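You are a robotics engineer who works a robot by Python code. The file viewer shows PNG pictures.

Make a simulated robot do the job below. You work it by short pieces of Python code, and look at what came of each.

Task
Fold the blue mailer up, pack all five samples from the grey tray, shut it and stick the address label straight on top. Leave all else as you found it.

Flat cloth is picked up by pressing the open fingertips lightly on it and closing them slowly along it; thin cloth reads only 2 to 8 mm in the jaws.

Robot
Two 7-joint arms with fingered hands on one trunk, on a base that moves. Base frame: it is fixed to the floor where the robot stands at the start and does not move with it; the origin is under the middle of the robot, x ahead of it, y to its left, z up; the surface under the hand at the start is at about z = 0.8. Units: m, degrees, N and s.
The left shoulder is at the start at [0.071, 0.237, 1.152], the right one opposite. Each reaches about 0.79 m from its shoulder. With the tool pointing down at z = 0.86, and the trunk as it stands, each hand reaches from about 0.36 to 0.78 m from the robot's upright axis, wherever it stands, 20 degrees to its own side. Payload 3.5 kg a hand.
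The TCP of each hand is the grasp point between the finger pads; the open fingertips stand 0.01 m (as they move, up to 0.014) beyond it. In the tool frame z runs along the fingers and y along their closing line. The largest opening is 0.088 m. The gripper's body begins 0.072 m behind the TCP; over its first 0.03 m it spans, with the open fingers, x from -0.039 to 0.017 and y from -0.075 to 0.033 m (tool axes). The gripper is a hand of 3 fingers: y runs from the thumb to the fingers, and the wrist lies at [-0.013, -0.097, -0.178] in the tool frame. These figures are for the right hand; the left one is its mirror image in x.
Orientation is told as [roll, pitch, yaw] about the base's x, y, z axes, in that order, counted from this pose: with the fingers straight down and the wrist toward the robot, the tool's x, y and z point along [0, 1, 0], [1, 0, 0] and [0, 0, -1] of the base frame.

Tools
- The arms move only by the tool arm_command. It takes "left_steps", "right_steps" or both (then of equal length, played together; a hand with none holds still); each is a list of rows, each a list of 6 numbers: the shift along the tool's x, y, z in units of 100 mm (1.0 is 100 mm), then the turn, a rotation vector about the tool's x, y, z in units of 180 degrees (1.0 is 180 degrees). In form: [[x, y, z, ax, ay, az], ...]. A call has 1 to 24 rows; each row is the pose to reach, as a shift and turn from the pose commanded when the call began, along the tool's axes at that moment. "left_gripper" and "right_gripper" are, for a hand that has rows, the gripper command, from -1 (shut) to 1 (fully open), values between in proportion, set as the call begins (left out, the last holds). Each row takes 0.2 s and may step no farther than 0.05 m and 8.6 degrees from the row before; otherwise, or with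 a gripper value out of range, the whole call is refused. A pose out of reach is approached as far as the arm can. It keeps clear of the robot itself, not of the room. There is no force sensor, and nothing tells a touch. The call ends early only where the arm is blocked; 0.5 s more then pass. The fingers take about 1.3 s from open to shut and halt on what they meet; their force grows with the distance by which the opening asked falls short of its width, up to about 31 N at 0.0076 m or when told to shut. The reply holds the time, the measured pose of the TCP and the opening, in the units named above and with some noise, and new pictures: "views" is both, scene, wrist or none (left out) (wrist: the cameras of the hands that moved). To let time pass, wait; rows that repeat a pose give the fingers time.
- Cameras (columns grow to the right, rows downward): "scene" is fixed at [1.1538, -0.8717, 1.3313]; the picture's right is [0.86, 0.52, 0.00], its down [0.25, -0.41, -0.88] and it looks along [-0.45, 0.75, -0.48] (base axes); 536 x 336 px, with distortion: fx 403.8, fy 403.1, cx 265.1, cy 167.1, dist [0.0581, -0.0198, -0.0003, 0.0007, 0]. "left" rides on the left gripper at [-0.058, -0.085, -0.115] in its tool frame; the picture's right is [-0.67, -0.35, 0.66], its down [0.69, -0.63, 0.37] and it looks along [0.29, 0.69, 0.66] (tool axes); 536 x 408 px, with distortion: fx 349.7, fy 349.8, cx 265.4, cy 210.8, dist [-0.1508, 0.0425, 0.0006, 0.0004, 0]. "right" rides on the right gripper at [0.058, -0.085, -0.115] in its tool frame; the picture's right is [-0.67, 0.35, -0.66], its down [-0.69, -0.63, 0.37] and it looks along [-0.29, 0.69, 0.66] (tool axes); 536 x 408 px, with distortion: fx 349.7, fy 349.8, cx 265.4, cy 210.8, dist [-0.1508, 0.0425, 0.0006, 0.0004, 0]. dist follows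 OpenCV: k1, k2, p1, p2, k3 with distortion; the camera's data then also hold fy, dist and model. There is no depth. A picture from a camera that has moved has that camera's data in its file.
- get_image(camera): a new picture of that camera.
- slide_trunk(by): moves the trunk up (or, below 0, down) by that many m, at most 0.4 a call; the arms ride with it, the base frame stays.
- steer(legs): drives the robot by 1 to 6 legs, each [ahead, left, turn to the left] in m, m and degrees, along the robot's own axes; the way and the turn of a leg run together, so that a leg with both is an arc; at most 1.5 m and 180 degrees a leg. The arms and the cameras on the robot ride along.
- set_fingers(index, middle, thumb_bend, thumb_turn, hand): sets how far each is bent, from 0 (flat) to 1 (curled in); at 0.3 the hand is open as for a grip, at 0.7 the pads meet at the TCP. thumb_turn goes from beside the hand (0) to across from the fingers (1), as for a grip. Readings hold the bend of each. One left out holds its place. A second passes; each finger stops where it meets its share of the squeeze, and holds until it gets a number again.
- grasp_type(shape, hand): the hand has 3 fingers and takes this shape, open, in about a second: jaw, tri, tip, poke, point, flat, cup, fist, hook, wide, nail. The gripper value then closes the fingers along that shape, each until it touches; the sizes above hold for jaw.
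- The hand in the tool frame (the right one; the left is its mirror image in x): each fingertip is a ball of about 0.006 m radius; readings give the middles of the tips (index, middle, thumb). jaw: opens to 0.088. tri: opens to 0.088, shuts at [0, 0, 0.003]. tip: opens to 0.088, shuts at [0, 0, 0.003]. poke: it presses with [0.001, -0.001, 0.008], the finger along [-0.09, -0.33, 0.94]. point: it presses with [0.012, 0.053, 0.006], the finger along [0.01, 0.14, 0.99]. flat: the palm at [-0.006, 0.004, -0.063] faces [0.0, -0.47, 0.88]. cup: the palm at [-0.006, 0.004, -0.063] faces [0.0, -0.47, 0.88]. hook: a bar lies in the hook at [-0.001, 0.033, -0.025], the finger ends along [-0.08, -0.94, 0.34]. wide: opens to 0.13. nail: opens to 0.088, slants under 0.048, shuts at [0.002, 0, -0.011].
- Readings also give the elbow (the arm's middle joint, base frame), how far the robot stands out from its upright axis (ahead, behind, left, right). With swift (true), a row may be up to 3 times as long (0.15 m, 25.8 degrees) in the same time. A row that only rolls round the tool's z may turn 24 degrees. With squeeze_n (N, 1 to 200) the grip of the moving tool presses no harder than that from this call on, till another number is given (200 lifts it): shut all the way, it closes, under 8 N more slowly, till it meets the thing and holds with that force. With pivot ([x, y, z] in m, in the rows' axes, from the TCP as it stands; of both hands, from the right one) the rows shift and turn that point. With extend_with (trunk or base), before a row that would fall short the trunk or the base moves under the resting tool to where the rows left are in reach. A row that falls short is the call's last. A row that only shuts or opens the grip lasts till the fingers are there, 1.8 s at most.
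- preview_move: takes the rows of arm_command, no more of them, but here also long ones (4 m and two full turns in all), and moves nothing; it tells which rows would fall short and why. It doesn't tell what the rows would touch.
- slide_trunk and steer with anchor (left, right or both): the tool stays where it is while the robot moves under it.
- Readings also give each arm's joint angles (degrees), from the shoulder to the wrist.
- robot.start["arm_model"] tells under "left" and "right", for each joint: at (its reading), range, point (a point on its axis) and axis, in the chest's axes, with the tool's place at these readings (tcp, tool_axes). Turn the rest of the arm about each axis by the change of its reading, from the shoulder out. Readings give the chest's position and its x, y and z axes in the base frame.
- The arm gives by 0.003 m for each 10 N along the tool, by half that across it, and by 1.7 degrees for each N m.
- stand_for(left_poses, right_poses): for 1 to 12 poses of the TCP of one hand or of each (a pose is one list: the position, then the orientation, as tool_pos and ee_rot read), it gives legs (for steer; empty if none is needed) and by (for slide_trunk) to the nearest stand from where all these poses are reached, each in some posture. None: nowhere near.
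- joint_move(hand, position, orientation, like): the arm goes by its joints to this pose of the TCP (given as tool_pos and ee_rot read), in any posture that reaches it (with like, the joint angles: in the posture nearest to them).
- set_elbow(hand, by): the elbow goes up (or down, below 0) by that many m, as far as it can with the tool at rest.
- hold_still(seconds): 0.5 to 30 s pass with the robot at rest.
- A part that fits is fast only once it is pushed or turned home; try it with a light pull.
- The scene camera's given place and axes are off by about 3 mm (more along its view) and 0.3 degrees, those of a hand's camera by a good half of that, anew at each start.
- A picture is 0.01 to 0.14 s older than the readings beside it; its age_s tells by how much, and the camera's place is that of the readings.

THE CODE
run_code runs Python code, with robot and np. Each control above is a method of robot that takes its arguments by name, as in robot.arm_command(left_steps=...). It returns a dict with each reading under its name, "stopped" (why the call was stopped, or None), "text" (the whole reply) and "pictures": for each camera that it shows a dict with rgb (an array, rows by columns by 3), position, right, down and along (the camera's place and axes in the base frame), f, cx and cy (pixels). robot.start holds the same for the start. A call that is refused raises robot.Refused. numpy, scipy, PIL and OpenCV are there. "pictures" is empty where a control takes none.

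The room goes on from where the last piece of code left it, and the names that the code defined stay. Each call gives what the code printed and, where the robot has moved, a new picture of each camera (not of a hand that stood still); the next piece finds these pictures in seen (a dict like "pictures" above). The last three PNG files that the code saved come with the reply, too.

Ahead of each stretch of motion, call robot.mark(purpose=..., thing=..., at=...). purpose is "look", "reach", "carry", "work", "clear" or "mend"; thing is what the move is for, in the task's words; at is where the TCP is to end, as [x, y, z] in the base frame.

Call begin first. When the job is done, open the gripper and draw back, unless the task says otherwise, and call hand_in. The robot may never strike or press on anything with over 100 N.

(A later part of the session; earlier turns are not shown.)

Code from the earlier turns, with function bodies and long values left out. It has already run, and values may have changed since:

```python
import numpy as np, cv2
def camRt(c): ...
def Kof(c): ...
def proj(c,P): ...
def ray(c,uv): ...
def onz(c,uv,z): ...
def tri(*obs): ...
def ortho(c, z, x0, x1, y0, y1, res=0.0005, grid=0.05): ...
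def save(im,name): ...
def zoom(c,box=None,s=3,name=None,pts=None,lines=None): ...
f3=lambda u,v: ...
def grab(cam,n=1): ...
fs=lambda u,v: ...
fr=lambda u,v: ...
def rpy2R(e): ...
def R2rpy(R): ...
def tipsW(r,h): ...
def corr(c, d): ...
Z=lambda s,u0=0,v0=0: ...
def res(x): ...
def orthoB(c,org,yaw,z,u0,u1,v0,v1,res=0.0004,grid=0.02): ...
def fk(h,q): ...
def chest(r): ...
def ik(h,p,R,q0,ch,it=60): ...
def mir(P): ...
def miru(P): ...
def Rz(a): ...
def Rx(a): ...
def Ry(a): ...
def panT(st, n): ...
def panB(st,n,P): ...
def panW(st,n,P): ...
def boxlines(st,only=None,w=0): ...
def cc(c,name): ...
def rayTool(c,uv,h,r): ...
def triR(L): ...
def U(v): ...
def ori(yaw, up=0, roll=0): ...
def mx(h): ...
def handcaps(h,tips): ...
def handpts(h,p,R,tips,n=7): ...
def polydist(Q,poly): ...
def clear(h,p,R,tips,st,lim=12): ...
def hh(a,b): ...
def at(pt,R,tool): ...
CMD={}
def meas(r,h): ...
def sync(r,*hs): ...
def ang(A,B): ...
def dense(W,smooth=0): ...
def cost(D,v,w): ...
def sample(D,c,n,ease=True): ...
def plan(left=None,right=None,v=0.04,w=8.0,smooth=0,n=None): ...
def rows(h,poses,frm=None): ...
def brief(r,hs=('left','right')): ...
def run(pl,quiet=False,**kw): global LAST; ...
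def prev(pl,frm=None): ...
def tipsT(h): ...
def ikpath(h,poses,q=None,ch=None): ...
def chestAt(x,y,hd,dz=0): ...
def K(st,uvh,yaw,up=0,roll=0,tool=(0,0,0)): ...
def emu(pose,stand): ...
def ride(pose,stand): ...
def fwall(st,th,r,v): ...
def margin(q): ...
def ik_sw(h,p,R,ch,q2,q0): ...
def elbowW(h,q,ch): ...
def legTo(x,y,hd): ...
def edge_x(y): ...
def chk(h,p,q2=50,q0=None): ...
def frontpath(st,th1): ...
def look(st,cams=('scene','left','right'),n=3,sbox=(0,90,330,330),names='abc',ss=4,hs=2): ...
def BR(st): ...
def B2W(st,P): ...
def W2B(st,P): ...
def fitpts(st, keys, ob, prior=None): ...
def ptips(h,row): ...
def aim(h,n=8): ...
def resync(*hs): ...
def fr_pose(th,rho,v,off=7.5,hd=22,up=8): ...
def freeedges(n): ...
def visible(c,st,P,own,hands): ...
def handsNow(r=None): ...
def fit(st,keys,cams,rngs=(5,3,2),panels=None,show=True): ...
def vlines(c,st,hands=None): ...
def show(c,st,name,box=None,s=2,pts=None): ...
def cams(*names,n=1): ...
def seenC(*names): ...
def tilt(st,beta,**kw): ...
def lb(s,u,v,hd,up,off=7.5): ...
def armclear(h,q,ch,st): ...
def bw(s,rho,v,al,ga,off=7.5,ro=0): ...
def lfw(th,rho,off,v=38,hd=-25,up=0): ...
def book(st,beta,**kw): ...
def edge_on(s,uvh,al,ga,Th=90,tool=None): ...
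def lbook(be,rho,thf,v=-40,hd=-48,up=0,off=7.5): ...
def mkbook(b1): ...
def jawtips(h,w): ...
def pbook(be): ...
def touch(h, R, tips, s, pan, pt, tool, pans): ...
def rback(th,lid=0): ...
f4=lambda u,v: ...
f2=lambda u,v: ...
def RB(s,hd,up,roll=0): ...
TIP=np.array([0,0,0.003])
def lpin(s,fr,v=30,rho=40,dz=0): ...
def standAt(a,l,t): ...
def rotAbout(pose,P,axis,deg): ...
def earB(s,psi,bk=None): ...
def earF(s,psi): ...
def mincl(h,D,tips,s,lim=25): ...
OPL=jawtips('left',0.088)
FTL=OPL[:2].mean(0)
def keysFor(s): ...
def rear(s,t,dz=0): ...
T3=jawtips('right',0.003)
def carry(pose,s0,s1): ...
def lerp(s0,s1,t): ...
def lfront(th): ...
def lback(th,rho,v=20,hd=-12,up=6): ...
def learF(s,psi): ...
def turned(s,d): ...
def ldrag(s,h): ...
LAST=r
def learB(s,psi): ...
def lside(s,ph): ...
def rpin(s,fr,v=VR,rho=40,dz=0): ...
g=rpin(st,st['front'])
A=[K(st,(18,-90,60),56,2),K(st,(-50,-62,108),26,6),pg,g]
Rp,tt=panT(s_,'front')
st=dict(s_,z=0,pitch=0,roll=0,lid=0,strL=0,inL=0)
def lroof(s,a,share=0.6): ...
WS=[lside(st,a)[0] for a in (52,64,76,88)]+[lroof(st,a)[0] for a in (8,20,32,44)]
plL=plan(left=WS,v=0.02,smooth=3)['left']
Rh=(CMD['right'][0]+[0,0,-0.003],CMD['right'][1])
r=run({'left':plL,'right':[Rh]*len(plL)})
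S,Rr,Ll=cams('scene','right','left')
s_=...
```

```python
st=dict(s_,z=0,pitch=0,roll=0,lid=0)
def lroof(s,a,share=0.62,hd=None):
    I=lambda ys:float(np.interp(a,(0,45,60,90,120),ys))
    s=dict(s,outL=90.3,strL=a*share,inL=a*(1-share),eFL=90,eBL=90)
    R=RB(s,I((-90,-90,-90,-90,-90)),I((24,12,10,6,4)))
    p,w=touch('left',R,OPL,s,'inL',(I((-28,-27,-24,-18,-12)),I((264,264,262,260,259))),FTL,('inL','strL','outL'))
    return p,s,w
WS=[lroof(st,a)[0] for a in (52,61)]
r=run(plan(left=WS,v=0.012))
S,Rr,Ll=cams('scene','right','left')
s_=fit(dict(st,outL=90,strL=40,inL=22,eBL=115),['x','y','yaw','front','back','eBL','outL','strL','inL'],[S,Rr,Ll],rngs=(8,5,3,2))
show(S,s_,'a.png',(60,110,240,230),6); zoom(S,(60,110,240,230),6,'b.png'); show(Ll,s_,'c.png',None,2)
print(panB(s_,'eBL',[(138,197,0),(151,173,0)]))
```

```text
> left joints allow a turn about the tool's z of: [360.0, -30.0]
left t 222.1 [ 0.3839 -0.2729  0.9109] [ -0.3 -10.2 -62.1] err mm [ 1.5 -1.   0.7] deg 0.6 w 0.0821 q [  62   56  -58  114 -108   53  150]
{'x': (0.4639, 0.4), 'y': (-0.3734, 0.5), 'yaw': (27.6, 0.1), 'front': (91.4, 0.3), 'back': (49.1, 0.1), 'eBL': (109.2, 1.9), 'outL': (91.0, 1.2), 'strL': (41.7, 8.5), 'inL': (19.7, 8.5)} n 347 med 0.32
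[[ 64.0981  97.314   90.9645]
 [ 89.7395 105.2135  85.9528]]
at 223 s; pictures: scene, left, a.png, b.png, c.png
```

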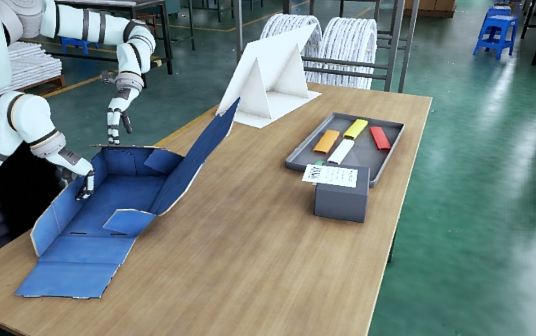

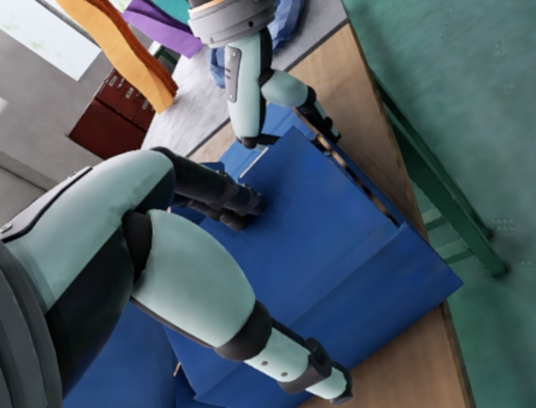

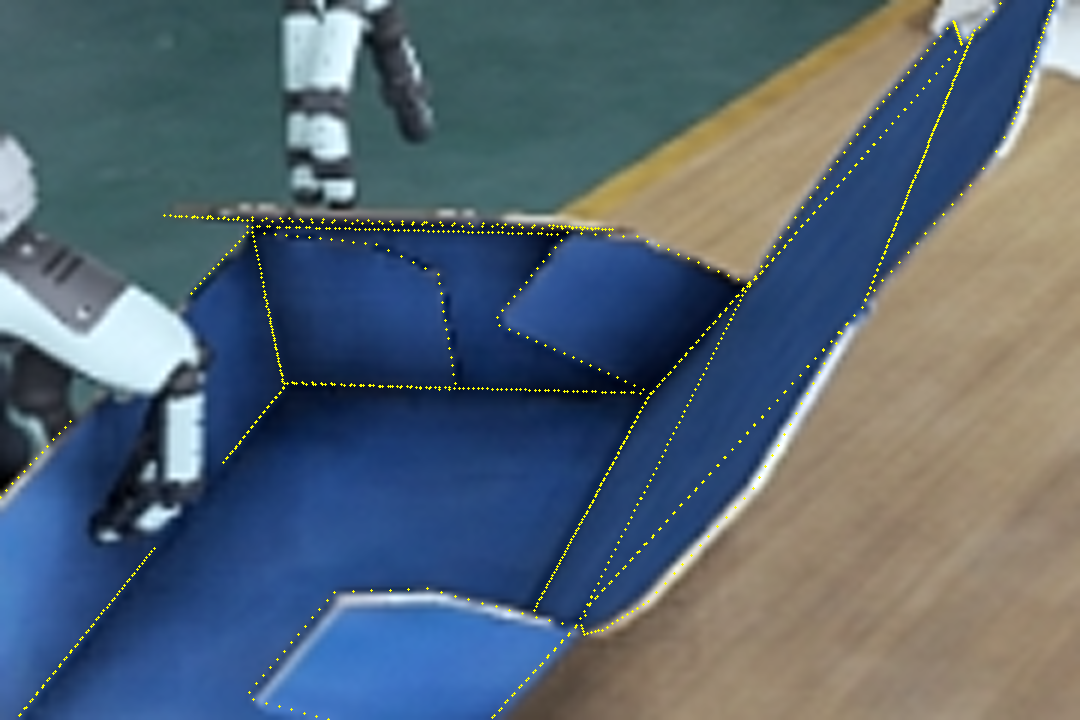

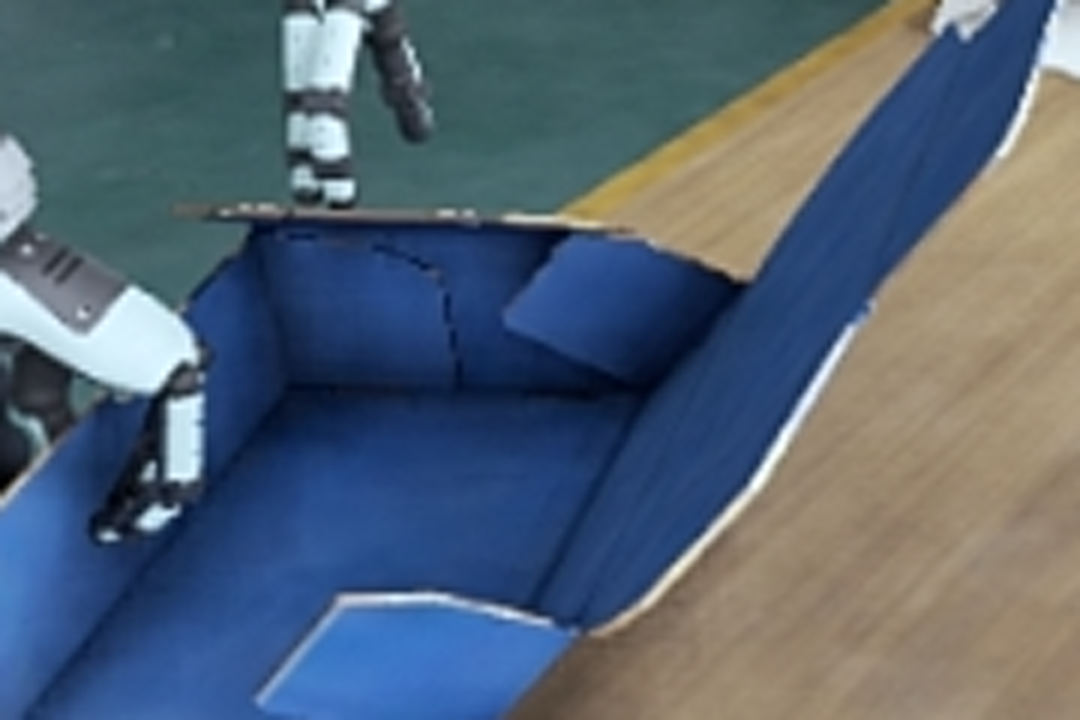

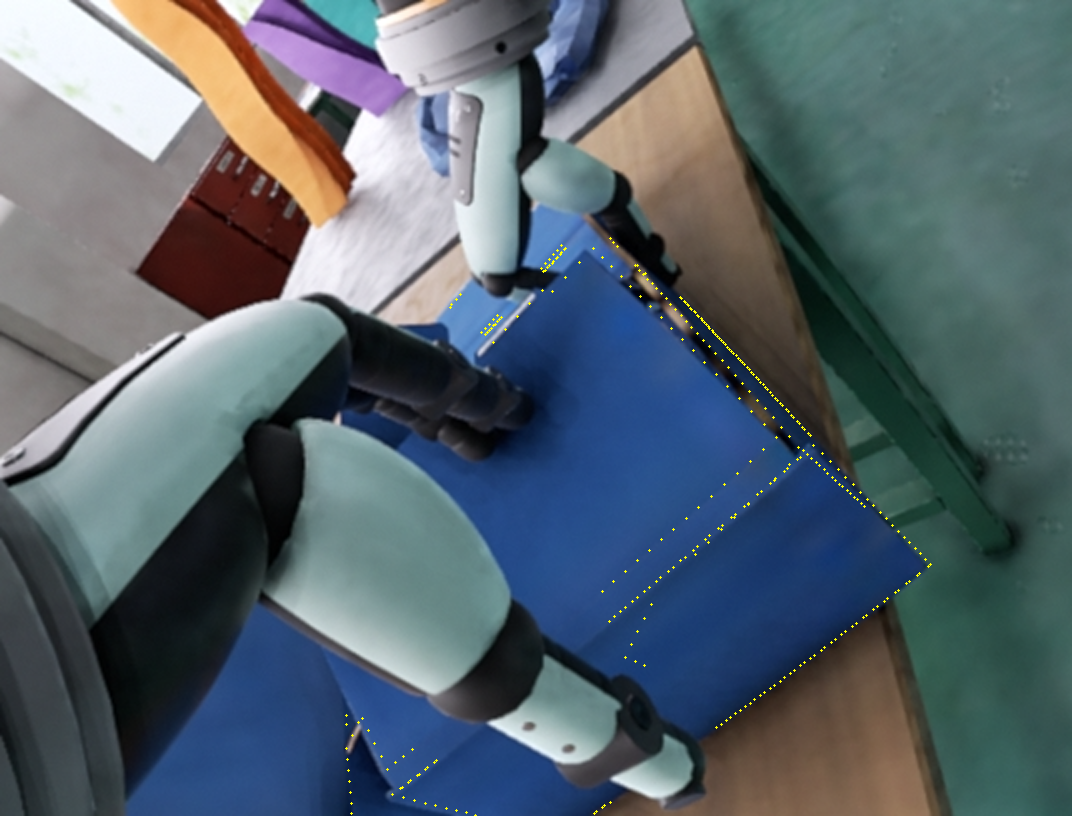

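```python
s_=fit(dict(s_,eBR=63),['eBR','back'],[S,Rr,Ll],rngs=(8,5,3,2))
st=dict(s_,z=0,pitch=0,roll=0,lid=0)
def rear(s,t,b0,b1=90,dz=0):
    s=dict(s,back=b0+(b1-b0)*t,eBR=80+28*t)
    p,R=at(panW(s,'eBR',(79+20,-122-58,0)),RB(s,94-22*t,10-10*t,16-30*t),TIP); return (p+[0,0,dz],R),s
T60=jawtips('right',0.060)
for t in (0,.5,1):
    (p,R),s=rear(st,t,st['back']); s['front']=80; print(t,W2B(s,p).round(),clear('right',p,R,T3,s,25),hh(('right',p,R,T3),('left',*CMD['left'],tipsT('left'))))
g=rear(st,0,st['back'])[0]; print(clear('right',*g,T60,st,30))
pg=(g[0]+Rz(st['yaw'])@[-0.026,-0.014,0.050],g[1])
sF=dict(st,front=78)
A=[K(st,(-88,-38,72),8,-10),K(st,(-72,-62,112),30,-2,2),K(st,(-15,-135,118),72,8,10),pg,g]
D=dense([CMD['right']]+A,10); print(len(D),mincl('right',D[:60],T60,sF),mincl('right',D[60:],T60,sF))
pl=plan(right=A,v=0.035,smooth=10); print(len(pl['right']),prev({'right':pl['right']+[rear(st,t,st['back'])[0] for t in (.25,.5,.75,1)]}))
```

```text
{'eBR': (63.6, 1.2), 'back': (49.1, 0.1)} n 342 med 0.32
0 [  50. -133.   55.] {'eBR': (-0.9, 'm3')} (185, 'i1', 'm2')
0.5 [  32. -118.   42.] {'eBR': (-0.6, 'm3')} (165, 'i1', 'm2')
1 [  23. -104.   23.] {'base': (11.3, 'i3'), 'eBR': (-0.0, 'i3'), 'outR': (16.0, 't2'), 'table': (14.3, 'i3')} (141, 'palm1', 'm2')
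{'eBR': (1.4, 't1')}
226 {'base': (12.3, 'i3', 0), 'front': (-11.3, 't1', 0), 'table': (15.3, 'i3', 0)} {'front': (25.0, 't2', 0), 'eBR': (1.4, 't1', 165)}
15 right hand would fall short: row 15 (row 15: the arm is stretched; short by 0.015 m and 0.0 degrees; another posture of the arm reaches the last pose; with extend_with the robot looks for a place from which the rows are in reach)
right fingertips at the last pose, as now bent (base frame): [[0.528, -0.454, 0.821], [0.542, -0.451, 0.827], [0.534, -0.463, 0.823]]
at 226 s; pictures: scene
```

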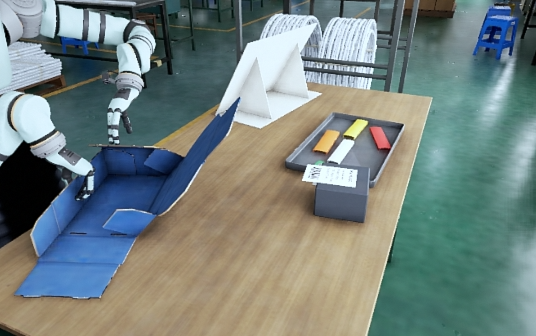

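```python
def rear(s,t,b0,b1=90,dz=0):
    s=dict(s,back=b0+(b1-b0)*t,eBR=82+26*t)
    p,R=at(panW(s,'eBR',(79+20,-122-58,0)),RB(s,89-17*t,9-9*t,9-25*t),TIP); return (p+[0,0,dz],R),s
g=rear(st,0,st['back'])[0]; pg=(g[0]+Rz(st['yaw'])@[-0.026,-0.016,0.050],g[1])
print(prev(plan(right=A[:3]+[pg,g])))
robot.mark(purpose='clear',thing='blue mailer: let go of the front wall',at=list(map(float,A[1][0])))
up_=(CMD['right'][0]+[0,0,0.005],CMD['right'][1])
r=run({'right':[up_]*2},right_gripper=0.36)
r=run({'right':[up_]})
S,Rr,Ll=cams('scene','right','left')
s_=fit(dict(st,front=82),['x','y','yaw','front','back','eFL','eBL','outL','strL','inL'],[S,Rr,Ll],rngs=(8,5,3,2))
show(S,s_,'a.png',(60,110,240,230),6); show(Ll,s_,'c.png',None,2)
```

```text
every row is in reach
right fingertips at the last pose, as now bent (base frame): [[0.561, -0.467, 0.856], [0.576, -0.46, 0.855], [0.57, -0.474, 0.854]]
  > right joints allow a turn about the tool's z of: [40.0, -140.0]
right t 229.5 [ 0.4123 -0.4389  0.8367] [ 0.2 13.4 28.6] err mm [-1.1 -1.2 -1.5] deg 0.6 w 0.0587 q [  28   16  -22  120   68 -137   77]
  > right joints allow a turn about the tool's z of: [40.0, -140.0]
right t 230.0 [ 0.4124 -0.4388  0.8365] [ 0.2 13.4 28.6] err mm [-1.  -1.1 -1.7] deg 0.6 w 0.0591 q [  28   16  -22  120   68 -137   77]
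{'x': (0.4642, 0.4), 'y': (-0.3739, 0.5), 'yaw': (27.5, 0.1), 'front': (86.9, 0.4), 'back': (49.3, 0.1), 'eFL': (87.4, 1.0), 'eBL': (109.8, 1.7), 'outL': (91.6, 1.2), 'strL': (35.0, 8.8), 'inL': (26.5, 8.7)} n 372 med 0.33
at 231 s; pictures: scene, right, a.png, c.png
```

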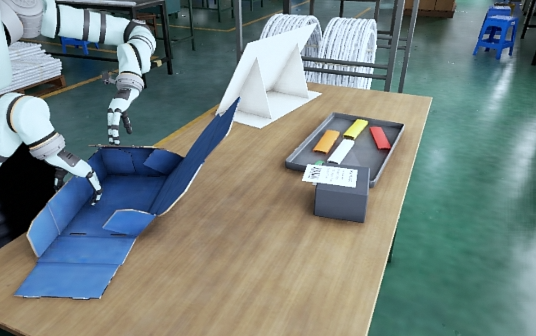

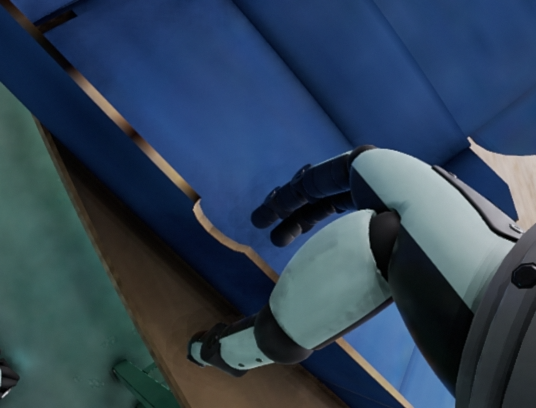

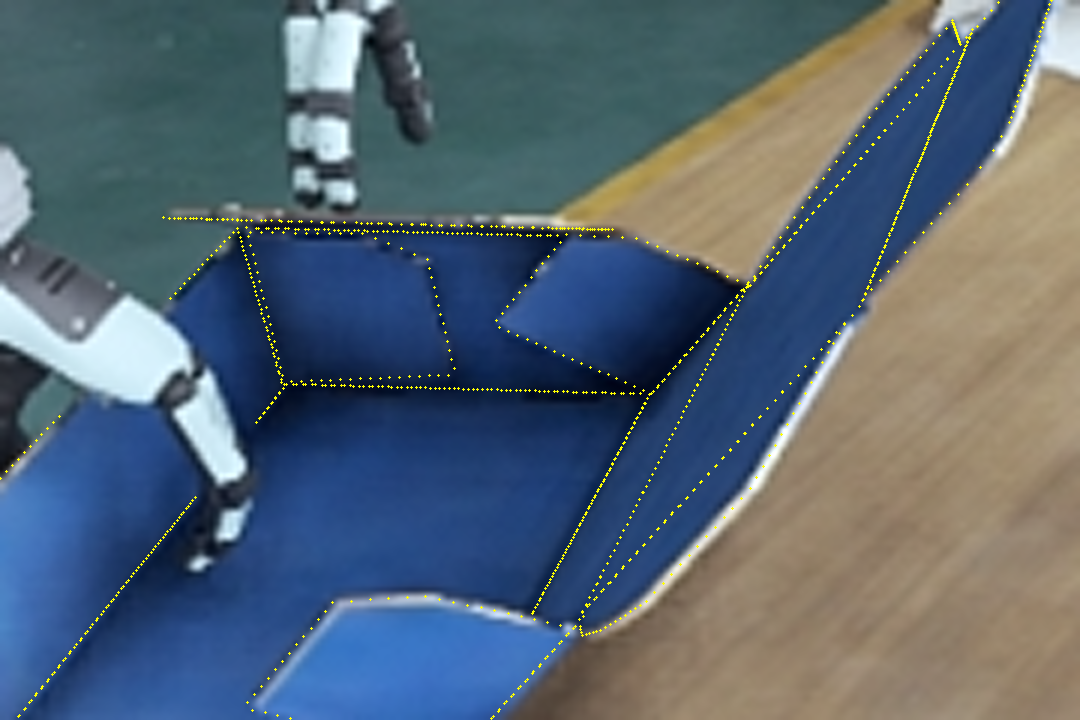

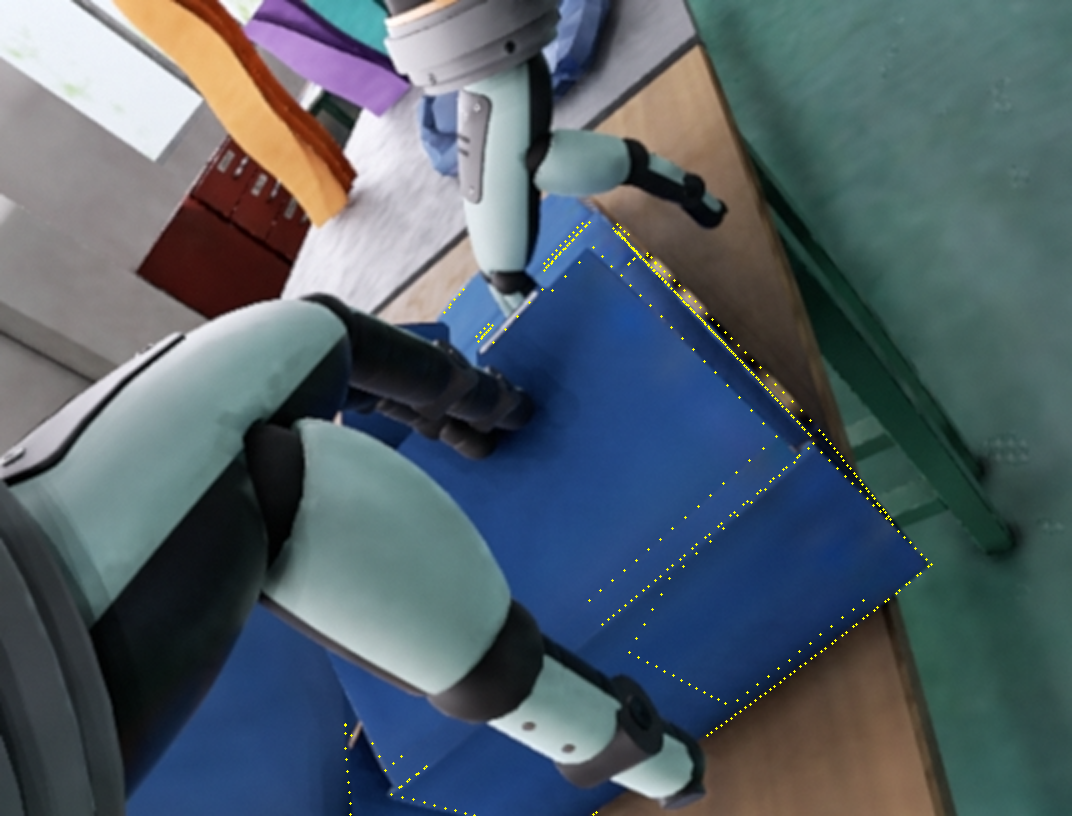

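```python
st=dict(s_,z=0,pitch=0,roll=0,lid=0)
A=[K(st,(-82,-38,72),8,-10),K(st,(-66,-62,108),30,-2,2),K(st,(-15,-132,116),70,6,6),pg,g]
robot.mark(purpose='reach',thing='blue mailer: back right ear, to stand the back wall up',at=list(map(float,g[0])))
r=run(plan(right=A,v=0.035,smooth=10))
S,Rr,Ll=cams('scene','right','left')
s_=fit(dict(st),['x','y','yaw','front','back','eBR','eBL','outL'],[S,Rr,Ll],rngs=(5,3,2))
show(S,s_,'a.png',(0,60,260,320),4); show(Rr,s_,'b.png',None,2)
Rp,tt=panT(s_,'eBR'); print([((W2B(s_,q)-tt)@Rp-[79,-122,0]).round().tolist() for q in tipsW(r,'right')])
```

```text
> right joints allow a turn about the tool's z of: [210.0, -10.0]
right t 235.9 [ 0.567  -0.4674  0.8569] [  8.8  -8.9 115.2] err mm [-0.9 -1.1 -0.5] deg 0.3 w 0.0589 q [  63   22   -2   42  119 -136  -35]
{'x': (0.4655, 0.4), 'y': (-0.3755, 0.4), 'yaw': (27.5, 0.1), 'front': (84.1, 0.3), 'back': (49.4, 0.1), 'eBR': (66.9, 1.4), 'eBL': (110.7, 1.3), 'outL': (91.1, 0.2)} n 411 med 0.44
[[21.0, -48.0, 53.0], [28.0, -36.0, 47.0], [15.0, -68.0, -18.0]]
at 237 s; pictures: scene, right, a.png, b.png
```

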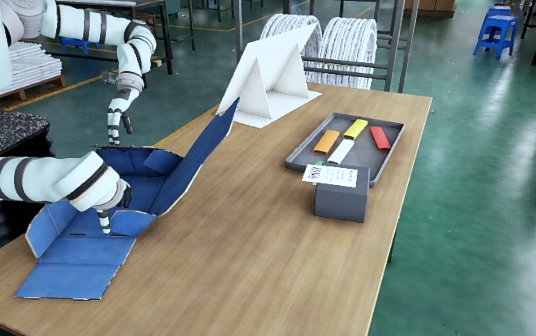

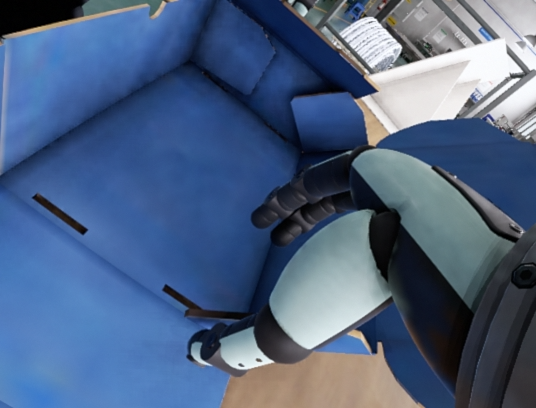

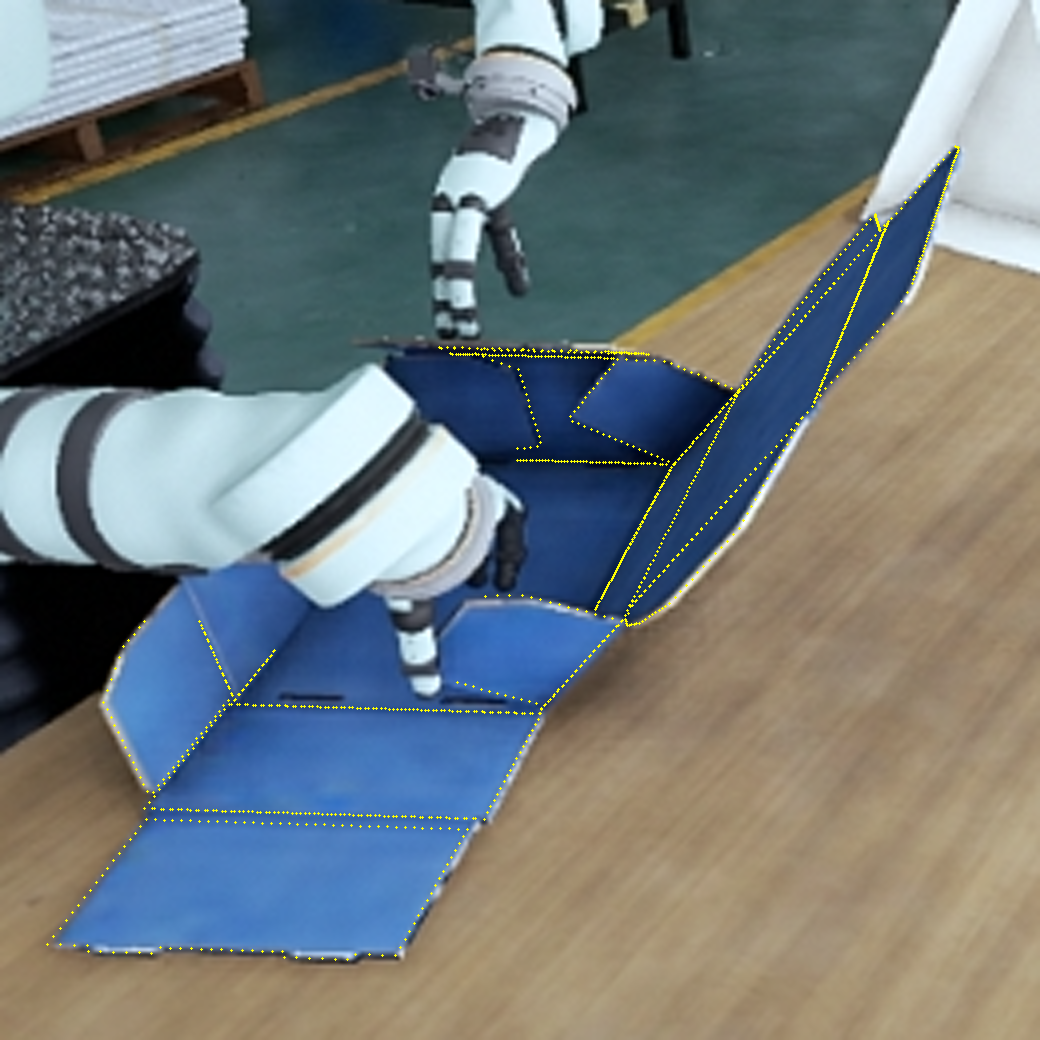

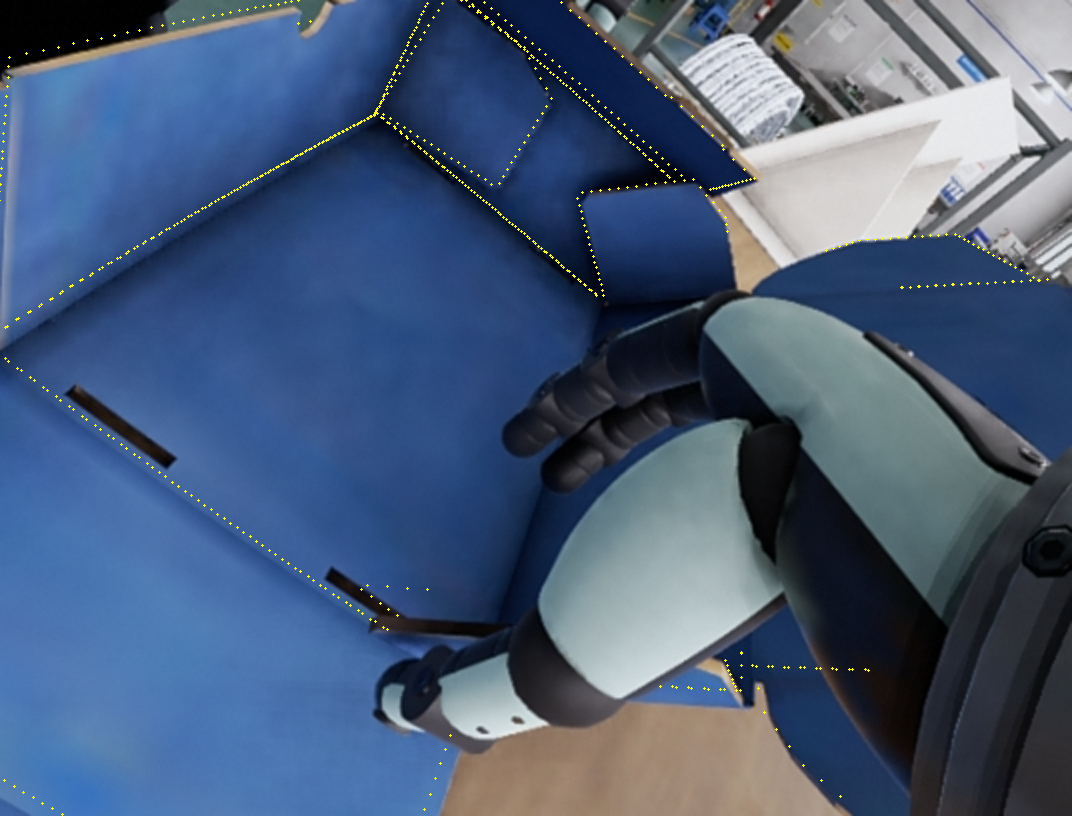

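```python
st=dict(s_,z=0,pitch=0,roll=0,lid=0); b0=st['back']
robot.mark(purpose='work',thing='blue mailer: stand the back wall up by its ear',at=list(map(float,rear(st,1,b0)[0][0])))
r=run({'right':[CMD['right']]},right_gripper=-1,squeeze_n=20); print(r['right_fingertips'])
if r['right_grip_width']<0.006:
    r=run(plan(right=[rear(st,t,b0)[0] for t in np.linspace(0,1.0,9)[1:]],v=0.012,w=7))
S,Rr,Ll=cams('scene','right','left')
s_=fit(dict(st,back=86,eBR=106,eBL=90),['x','y','yaw','front','back','eBR','outL','strL','inL'],[S,Rr,Ll],rngs=(9,6,4,2))
show(S,s_,'a.png',(0,20,300,320),3); show(Rr,s_,'b.png',None,2); show(Ll,s_,'c.png',None,2)
```

```text
> right joints allow a turn about the tool's z of: [210.0, -10.0]
right t 240.5 [ 0.567  -0.4676  0.8567] [  8.8  -8.8 115.2] err mm [-0.9 -1.3 -0.7] deg 0.3 w 0.0 q [  63   22   -2   42  119 -136  -35]
[[0.0048, 0.0008, 0.0026], [-0.0091, 0.0035, 0.0024], [-0.0005, -0.0089, 0.0031]]
  > right joints allow a turn about the tool's z of: [60.0, -210.0]
right t 242.3 [ 0.5334 -0.457   0.8268] [-16.8  -0.3  99.5] err mm [-0.4 -0.   2.1] deg 0.9 w 0.0 q [  34   15    1   94   83 -110  -35]
{'x': (0.4651, 0.3), 'y': (-0.3779, 0.5), 'yaw': (26.6, 0.1), 'front': (84.4, 0.3), 'back': (84.4, 0.1), 'eBR': (104.7, 1.1), 'outL': (90.7, 0.7), 'strL': (69.1, 7.0), 'inL': (-10.4, 7.6)} n 376 med 0.47
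at 244 s; pictures: scene, right, a.png, b.png, c.png
```

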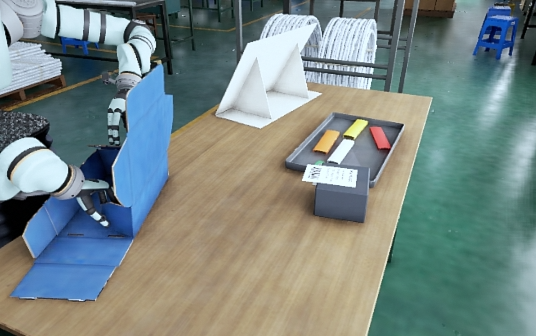

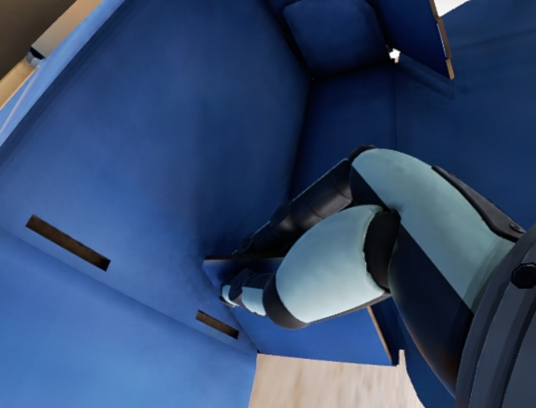

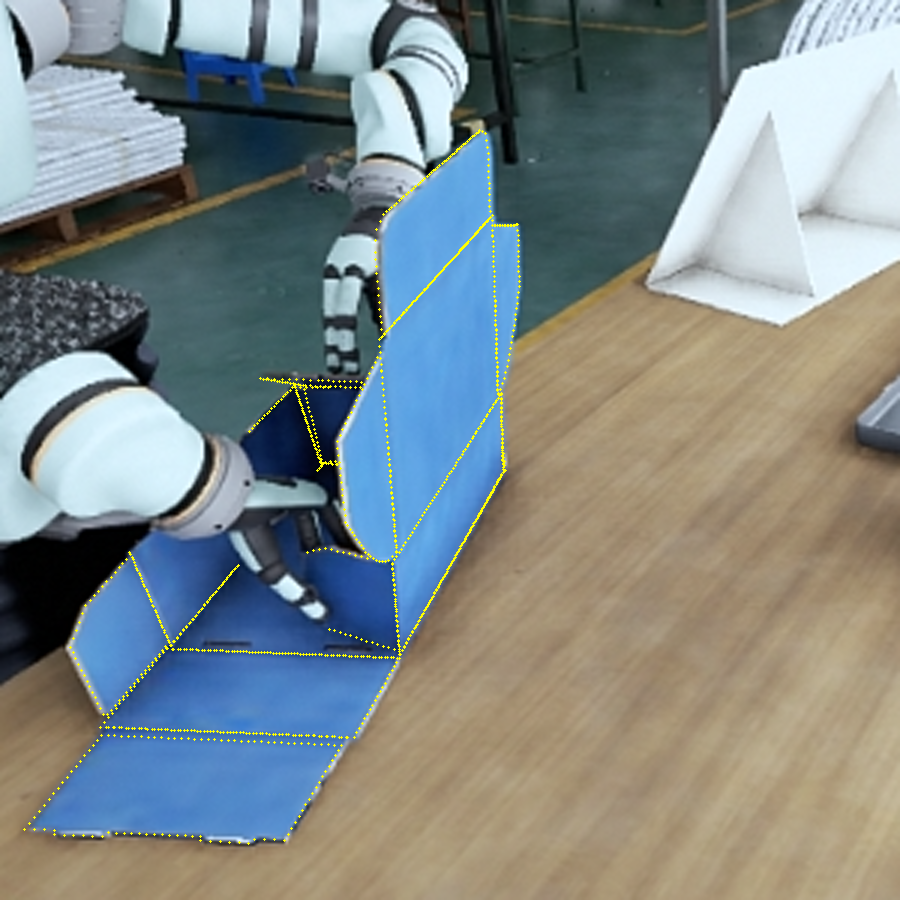

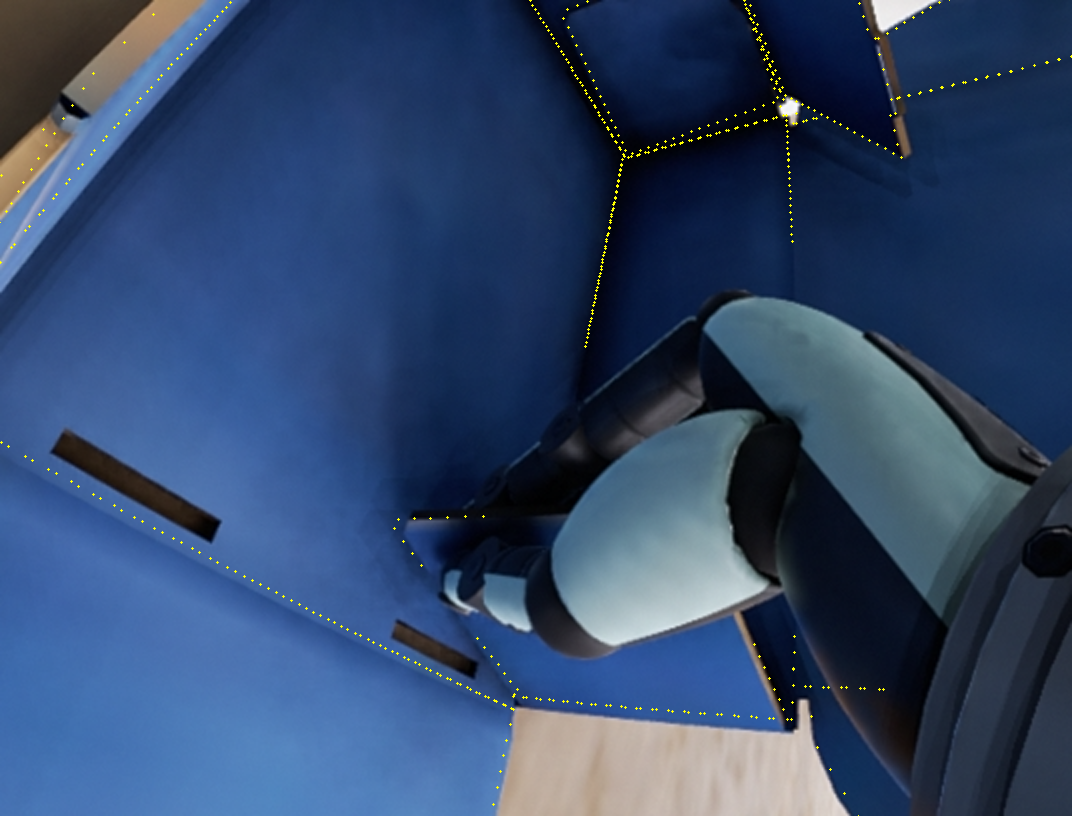

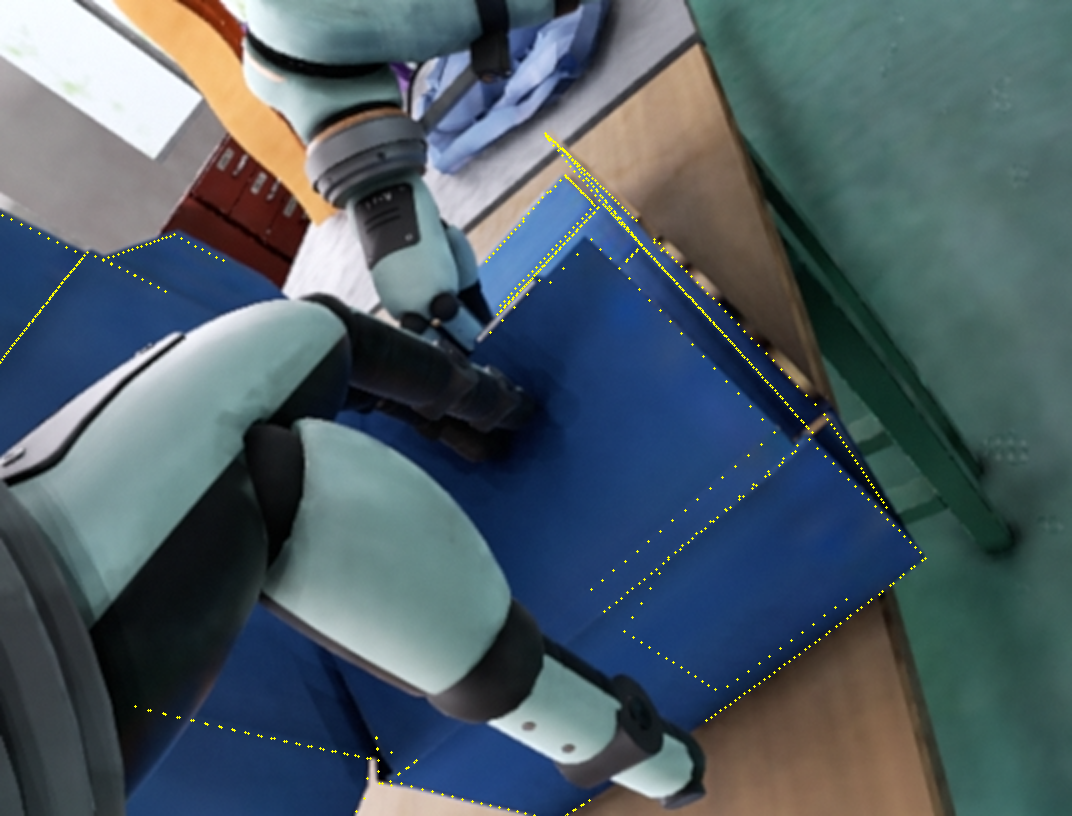

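```python
st=dict(s_,z=0,pitch=0,roll=0,lid=0,strL=38,inL=23)
print([W2B(st,q).round() for q in tipsW(LAST,'left')])
def lroll(s,a,w,d,u=-12,up=2,hd=-90,sr=None):
    sr=min(0.62*a,90) if sr is None else sr
    s=dict(s,outL=90.3,strL=sr,inL=a-sr,eFL=90,eBL=90); T=jawtips('left',w)
    return at(panW(s,'inL',(u,209+d,-7.5)),RB(s,hd,up),T[:2].mean(0)),s,T
seq=[(66,0.075,53,-22,9),(74,0.063,52,-20,8),(84,0.054,51,-18,6),(96,0.054,50,-15,4),(106,0.054,50,-13,3),(112,0.054,50,-12,2)]
W=[]
for q in seq:
    (p,R),s,T=lroll(st,*q); W.append((p,R)); print(q[0],W2B(s,p).round(),[W2B(s,p+R@t).round().tolist() for t in T[[0,2]]],clear('left',p,R,T,s,15))
Rh=(CMD['right'][0]+[0,0,-0.003],CMD['right'][1])
print(prev({'left':W}))
print([q.round().tolist() for q,e in ikpath('left',W+[K(st,(-8,122,30),-90,0)])][-2:])
```

```text
[array([-28.,  83., 113.]), array([-12.,  80., 114.]), array([-24., 179.,  99.])]
66 [-24. 118. 106.] [[-29.0, 75.0, 110.0], [-24.0, 162.0, 96.0]] {'inL': (-0.0, 'i3')}
74 [-22. 110. 100.] [[-27.0, 72.0, 103.0], [-22.0, 147.0, 92.0]] {'inL': (0.0, 'i3')}
84 [-20. 103.  93.] [[-25.0, 70.0, 93.0], [-20.0, 136.0, 86.0]] {'eFL': (12.7, 't2'), 'outL': (6.9, 't2'), 'strL': (6.5, 't2'), 'inL': (-0.0, 'i3')}
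96 [-17. 102.  83.] [[-22.0, 69.0, 82.0], [-17.0, 135.0, 77.0]] {'eFL': (7.4, 't2'), 'outL': (2.0, 't2'), 'strL': (2.7, 't2'), 'inL': (-0.0, 'i3')}
106 [-15. 102.  74.] [[-20.0, 69.0, 73.0], [-15.0, 136.0, 69.0]] {'eFL': (5.2, 't2'), 'outL': (1.6, 't2'), 'strL': (2.7, 't2'), 'inL': (0.0, 'i3')}
112 [-14. 103.  69.] [[-19.0, 69.0, 67.0], [-14.0, 136.0, 65.0]] {'eFL': (5.9, 't2'), 'outL': (2.1, 't2'), 'strL': (2.8, 't2'), 'inL': (0.0, 'i3')}
every row is in reach
left fingertips at the last pose, as now bent (base frame): [[0.426, -0.338, 0.869], [0.439, -0.333, 0.869], [0.385, -0.247, 0.868]]
[[65.0, 46.0, -61.0, 104.0, -117.0, 62.0, 149.0], [62.0, 46.0, -64.0, 101.0, -116.0, 59.0, 145.0]]
at 246 s; pictures: scene
```

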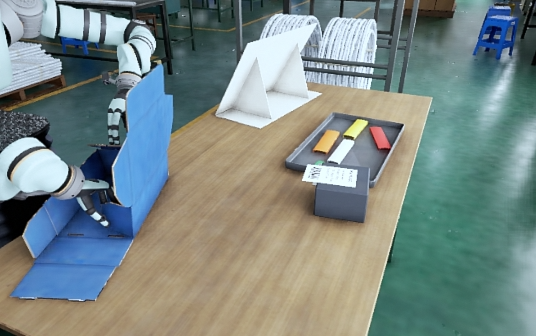

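```python
seq=[(66,0.076,51,-21,9),(73,0.066,51,-20,8),(82,0.060,51,-18,6),(93,0.060,51,-15,4),(104,0.060,51,-13,3),(112,0.060,51,-12,2)]
W=[lroll(st,*q)[0] for q in seq]
robot.mark(purpose='work',thing='blue mailer: fold the left inner wall down',at=list(map(float,W[-1][0])))
r=run({'left':W,'right':[Rh]*len(W)},left_gripper=0.38)
print(r['left_fingertips'])
S,Rr,Ll=cams('scene','right','left')
s_=fit(dict(st,back=87,strL=70,inL=42),['x','y','yaw','front','back','outL','strL','inL'],[S,Rr,Ll],rngs=(9,6,4,2))
show(S,s_,'a.png',(0,20,300,320),3); show(Rr,s_,'b.png',None,2); show(Ll,s_,'c.png',None,2)
print([W2B(s_,q).round() for q in tipsW(LAST,'left')])
```

```text
> left joints allow a turn about the tool's z of: [360.0, -30.0]
  > right joints allow a turn about the tool's z of: [60.0, -210.0]
left t 248.2 [ 0.4071 -0.2924  0.8703] [ -0.5  -1.9 -63. ] err mm [ 1.4 -1.8  0.2] deg 0.6 w 0.0608 q [  67   47  -65  104 -114   58  150]
right t 248.2 [ 0.5334 -0.4578  0.8243] [-16.9  -0.3  99.6] err mm [-0.4 -0.8  2.6] deg 1.0 w 0.0 q [  33   14    1   94   82 -110  -36]
[[-0.0051, 0.0361, 0.004], [0.0091, 0.0377, 0.0037], [-0.0004, -0.0372, 0.0017]]
{'x': (0.4647, 0.4), 'y': (-0.3778, 0.5), 'yaw': (26.6, 0.1), 'front': (84.9, 0.3), 'back': (86.9, 0.1), 'outL': (91.0, 0.7), 'strL': (65.0, 6.3), 'inL': (46.2, 6.6)} n 341 med 0.37
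[array([-18.,  66.,  66.]), array([-4., 64., 66.]), array([-14., 139.,  66.])]
at 248 s; pictures: scene, left, a.png, b.png, c.png
```

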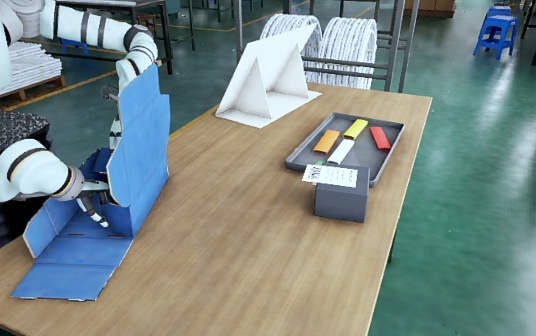

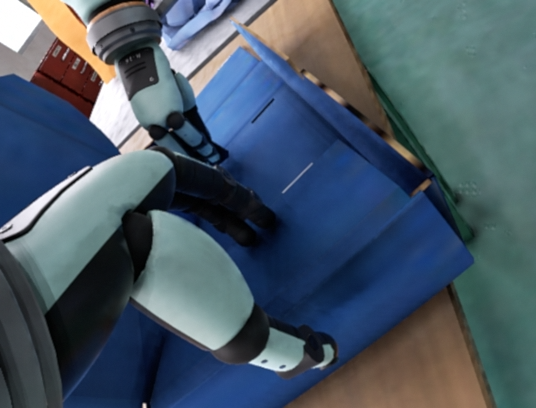

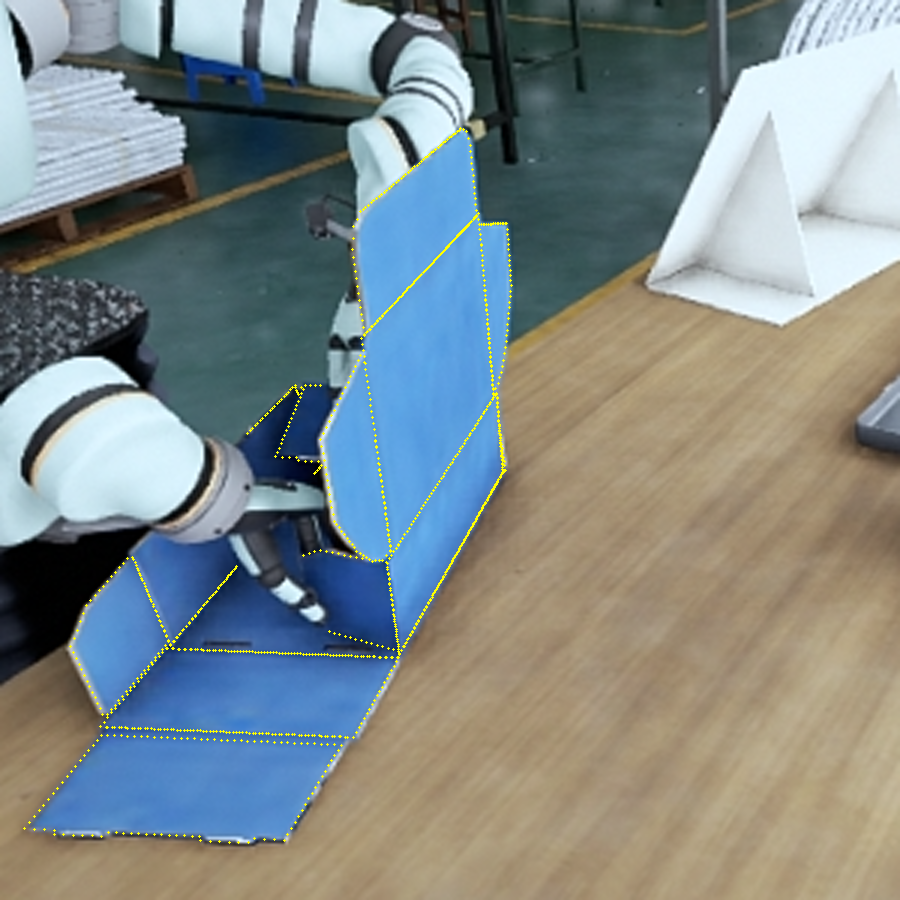

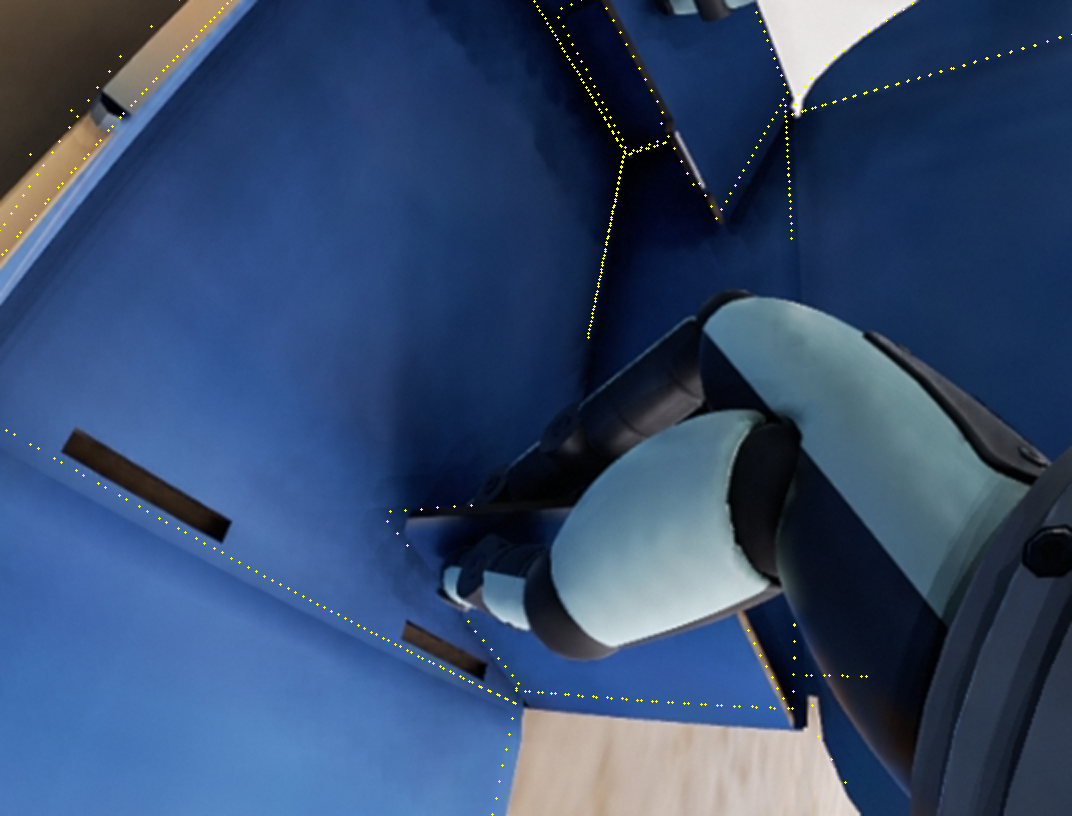

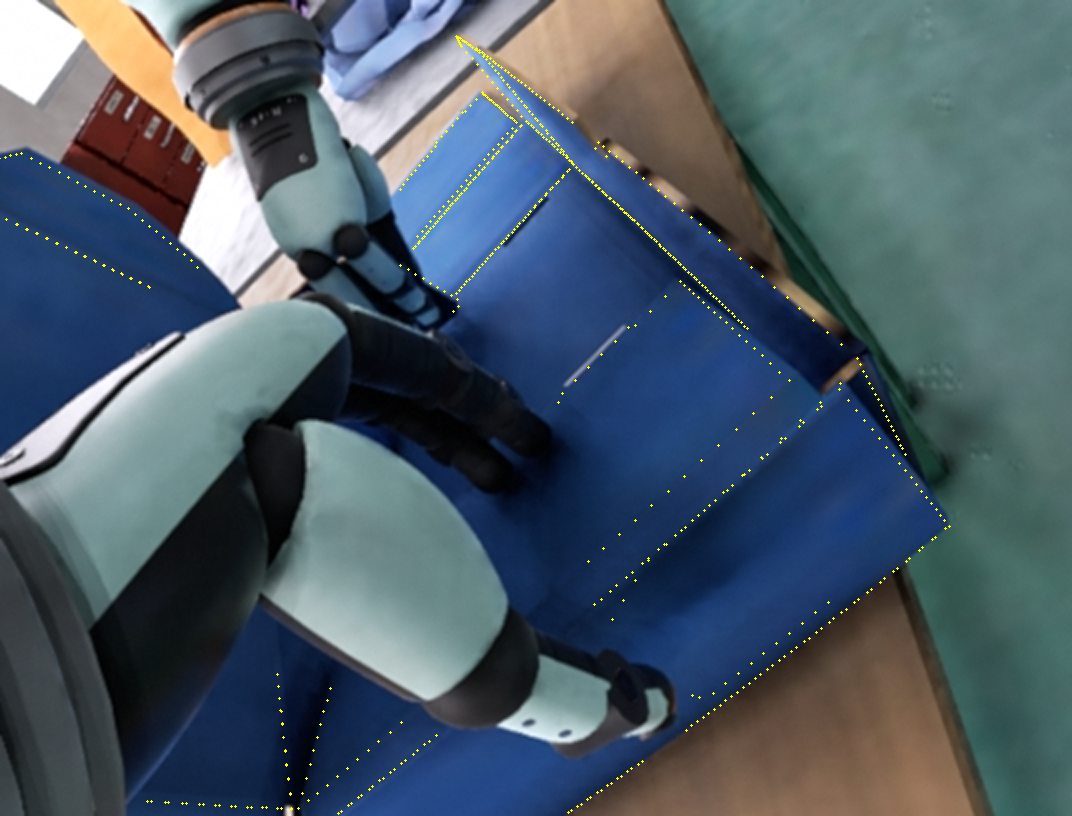

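```python
st=dict(s_,z=0,pitch=0,roll=0,lid=0)
W=[lroll(st,*q)[0] for q in [(122,0.051,52,-10,1),(132,0.044,51,-8,0)]]
r=run({'left':W},left_gripper=0.01,quiet=True); print(r['left_fingertips'])
W=[lroll(st,*q)[0] for q in [(142,0.037,50,-6,0),(152,0.031,49,-5,0)]]
r=run({'left':W},left_gripper=-0.28); print(r['left_fingertips'])
S,Rr,Ll=cams('scene','right','left')
s_=fit(dict(st,strL=88,inL=63),['x','y','yaw','front','back','outL','strL','inL'],[S,Rr,Ll],rngs=(9,6,4,2))
show(Rr,s_,'b.png',None,2); show(Ll,s_,'c.png',None,2); zoom(Ll,(250,120,536,330),4,'a.png')
print([W2B(s_,q).round() for q in tipsW(LAST,'left')])
```

```text
[[-0.0048, 0.0306, 0.0037], [0.0094, 0.0319, 0.0041], [0.0002, -0.0299, 0.0029]]
  > left joints allow a turn about the tool's z of: [360.0, -30.0]
left t 250.0 [ 0.4095 -0.2842  0.8416] [ -0.4   0.2 -63. ] err mm [ 0.4 -1.7  0.2] deg 0.6 w 0.0338 q [  66   46  -67  101 -115   58  148]
[[-0.0049, 0.0217, 0.0036], [0.0092, 0.0238, 0.0028], [0.0001, -0.022, 0.0014]]
{'x': (0.4672, 0.4), 'y': (-0.3787, 0.5), 'yaw': (26.2, 0.1), 'front': (83.3, 0.5), 'back': (87.5, 0.2), 'outL': (97.8, 1.2), 'strL': (85.6, 6.2), 'inL': (71.9, 6.3)} n 271 med 0.47
[array([-15.,  89.,  36.]), array([-1., 87., 37.]), array([-10., 132.,  38.])]
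at 251 s; pictures: scene, left, b.png, c.png, a.png
```

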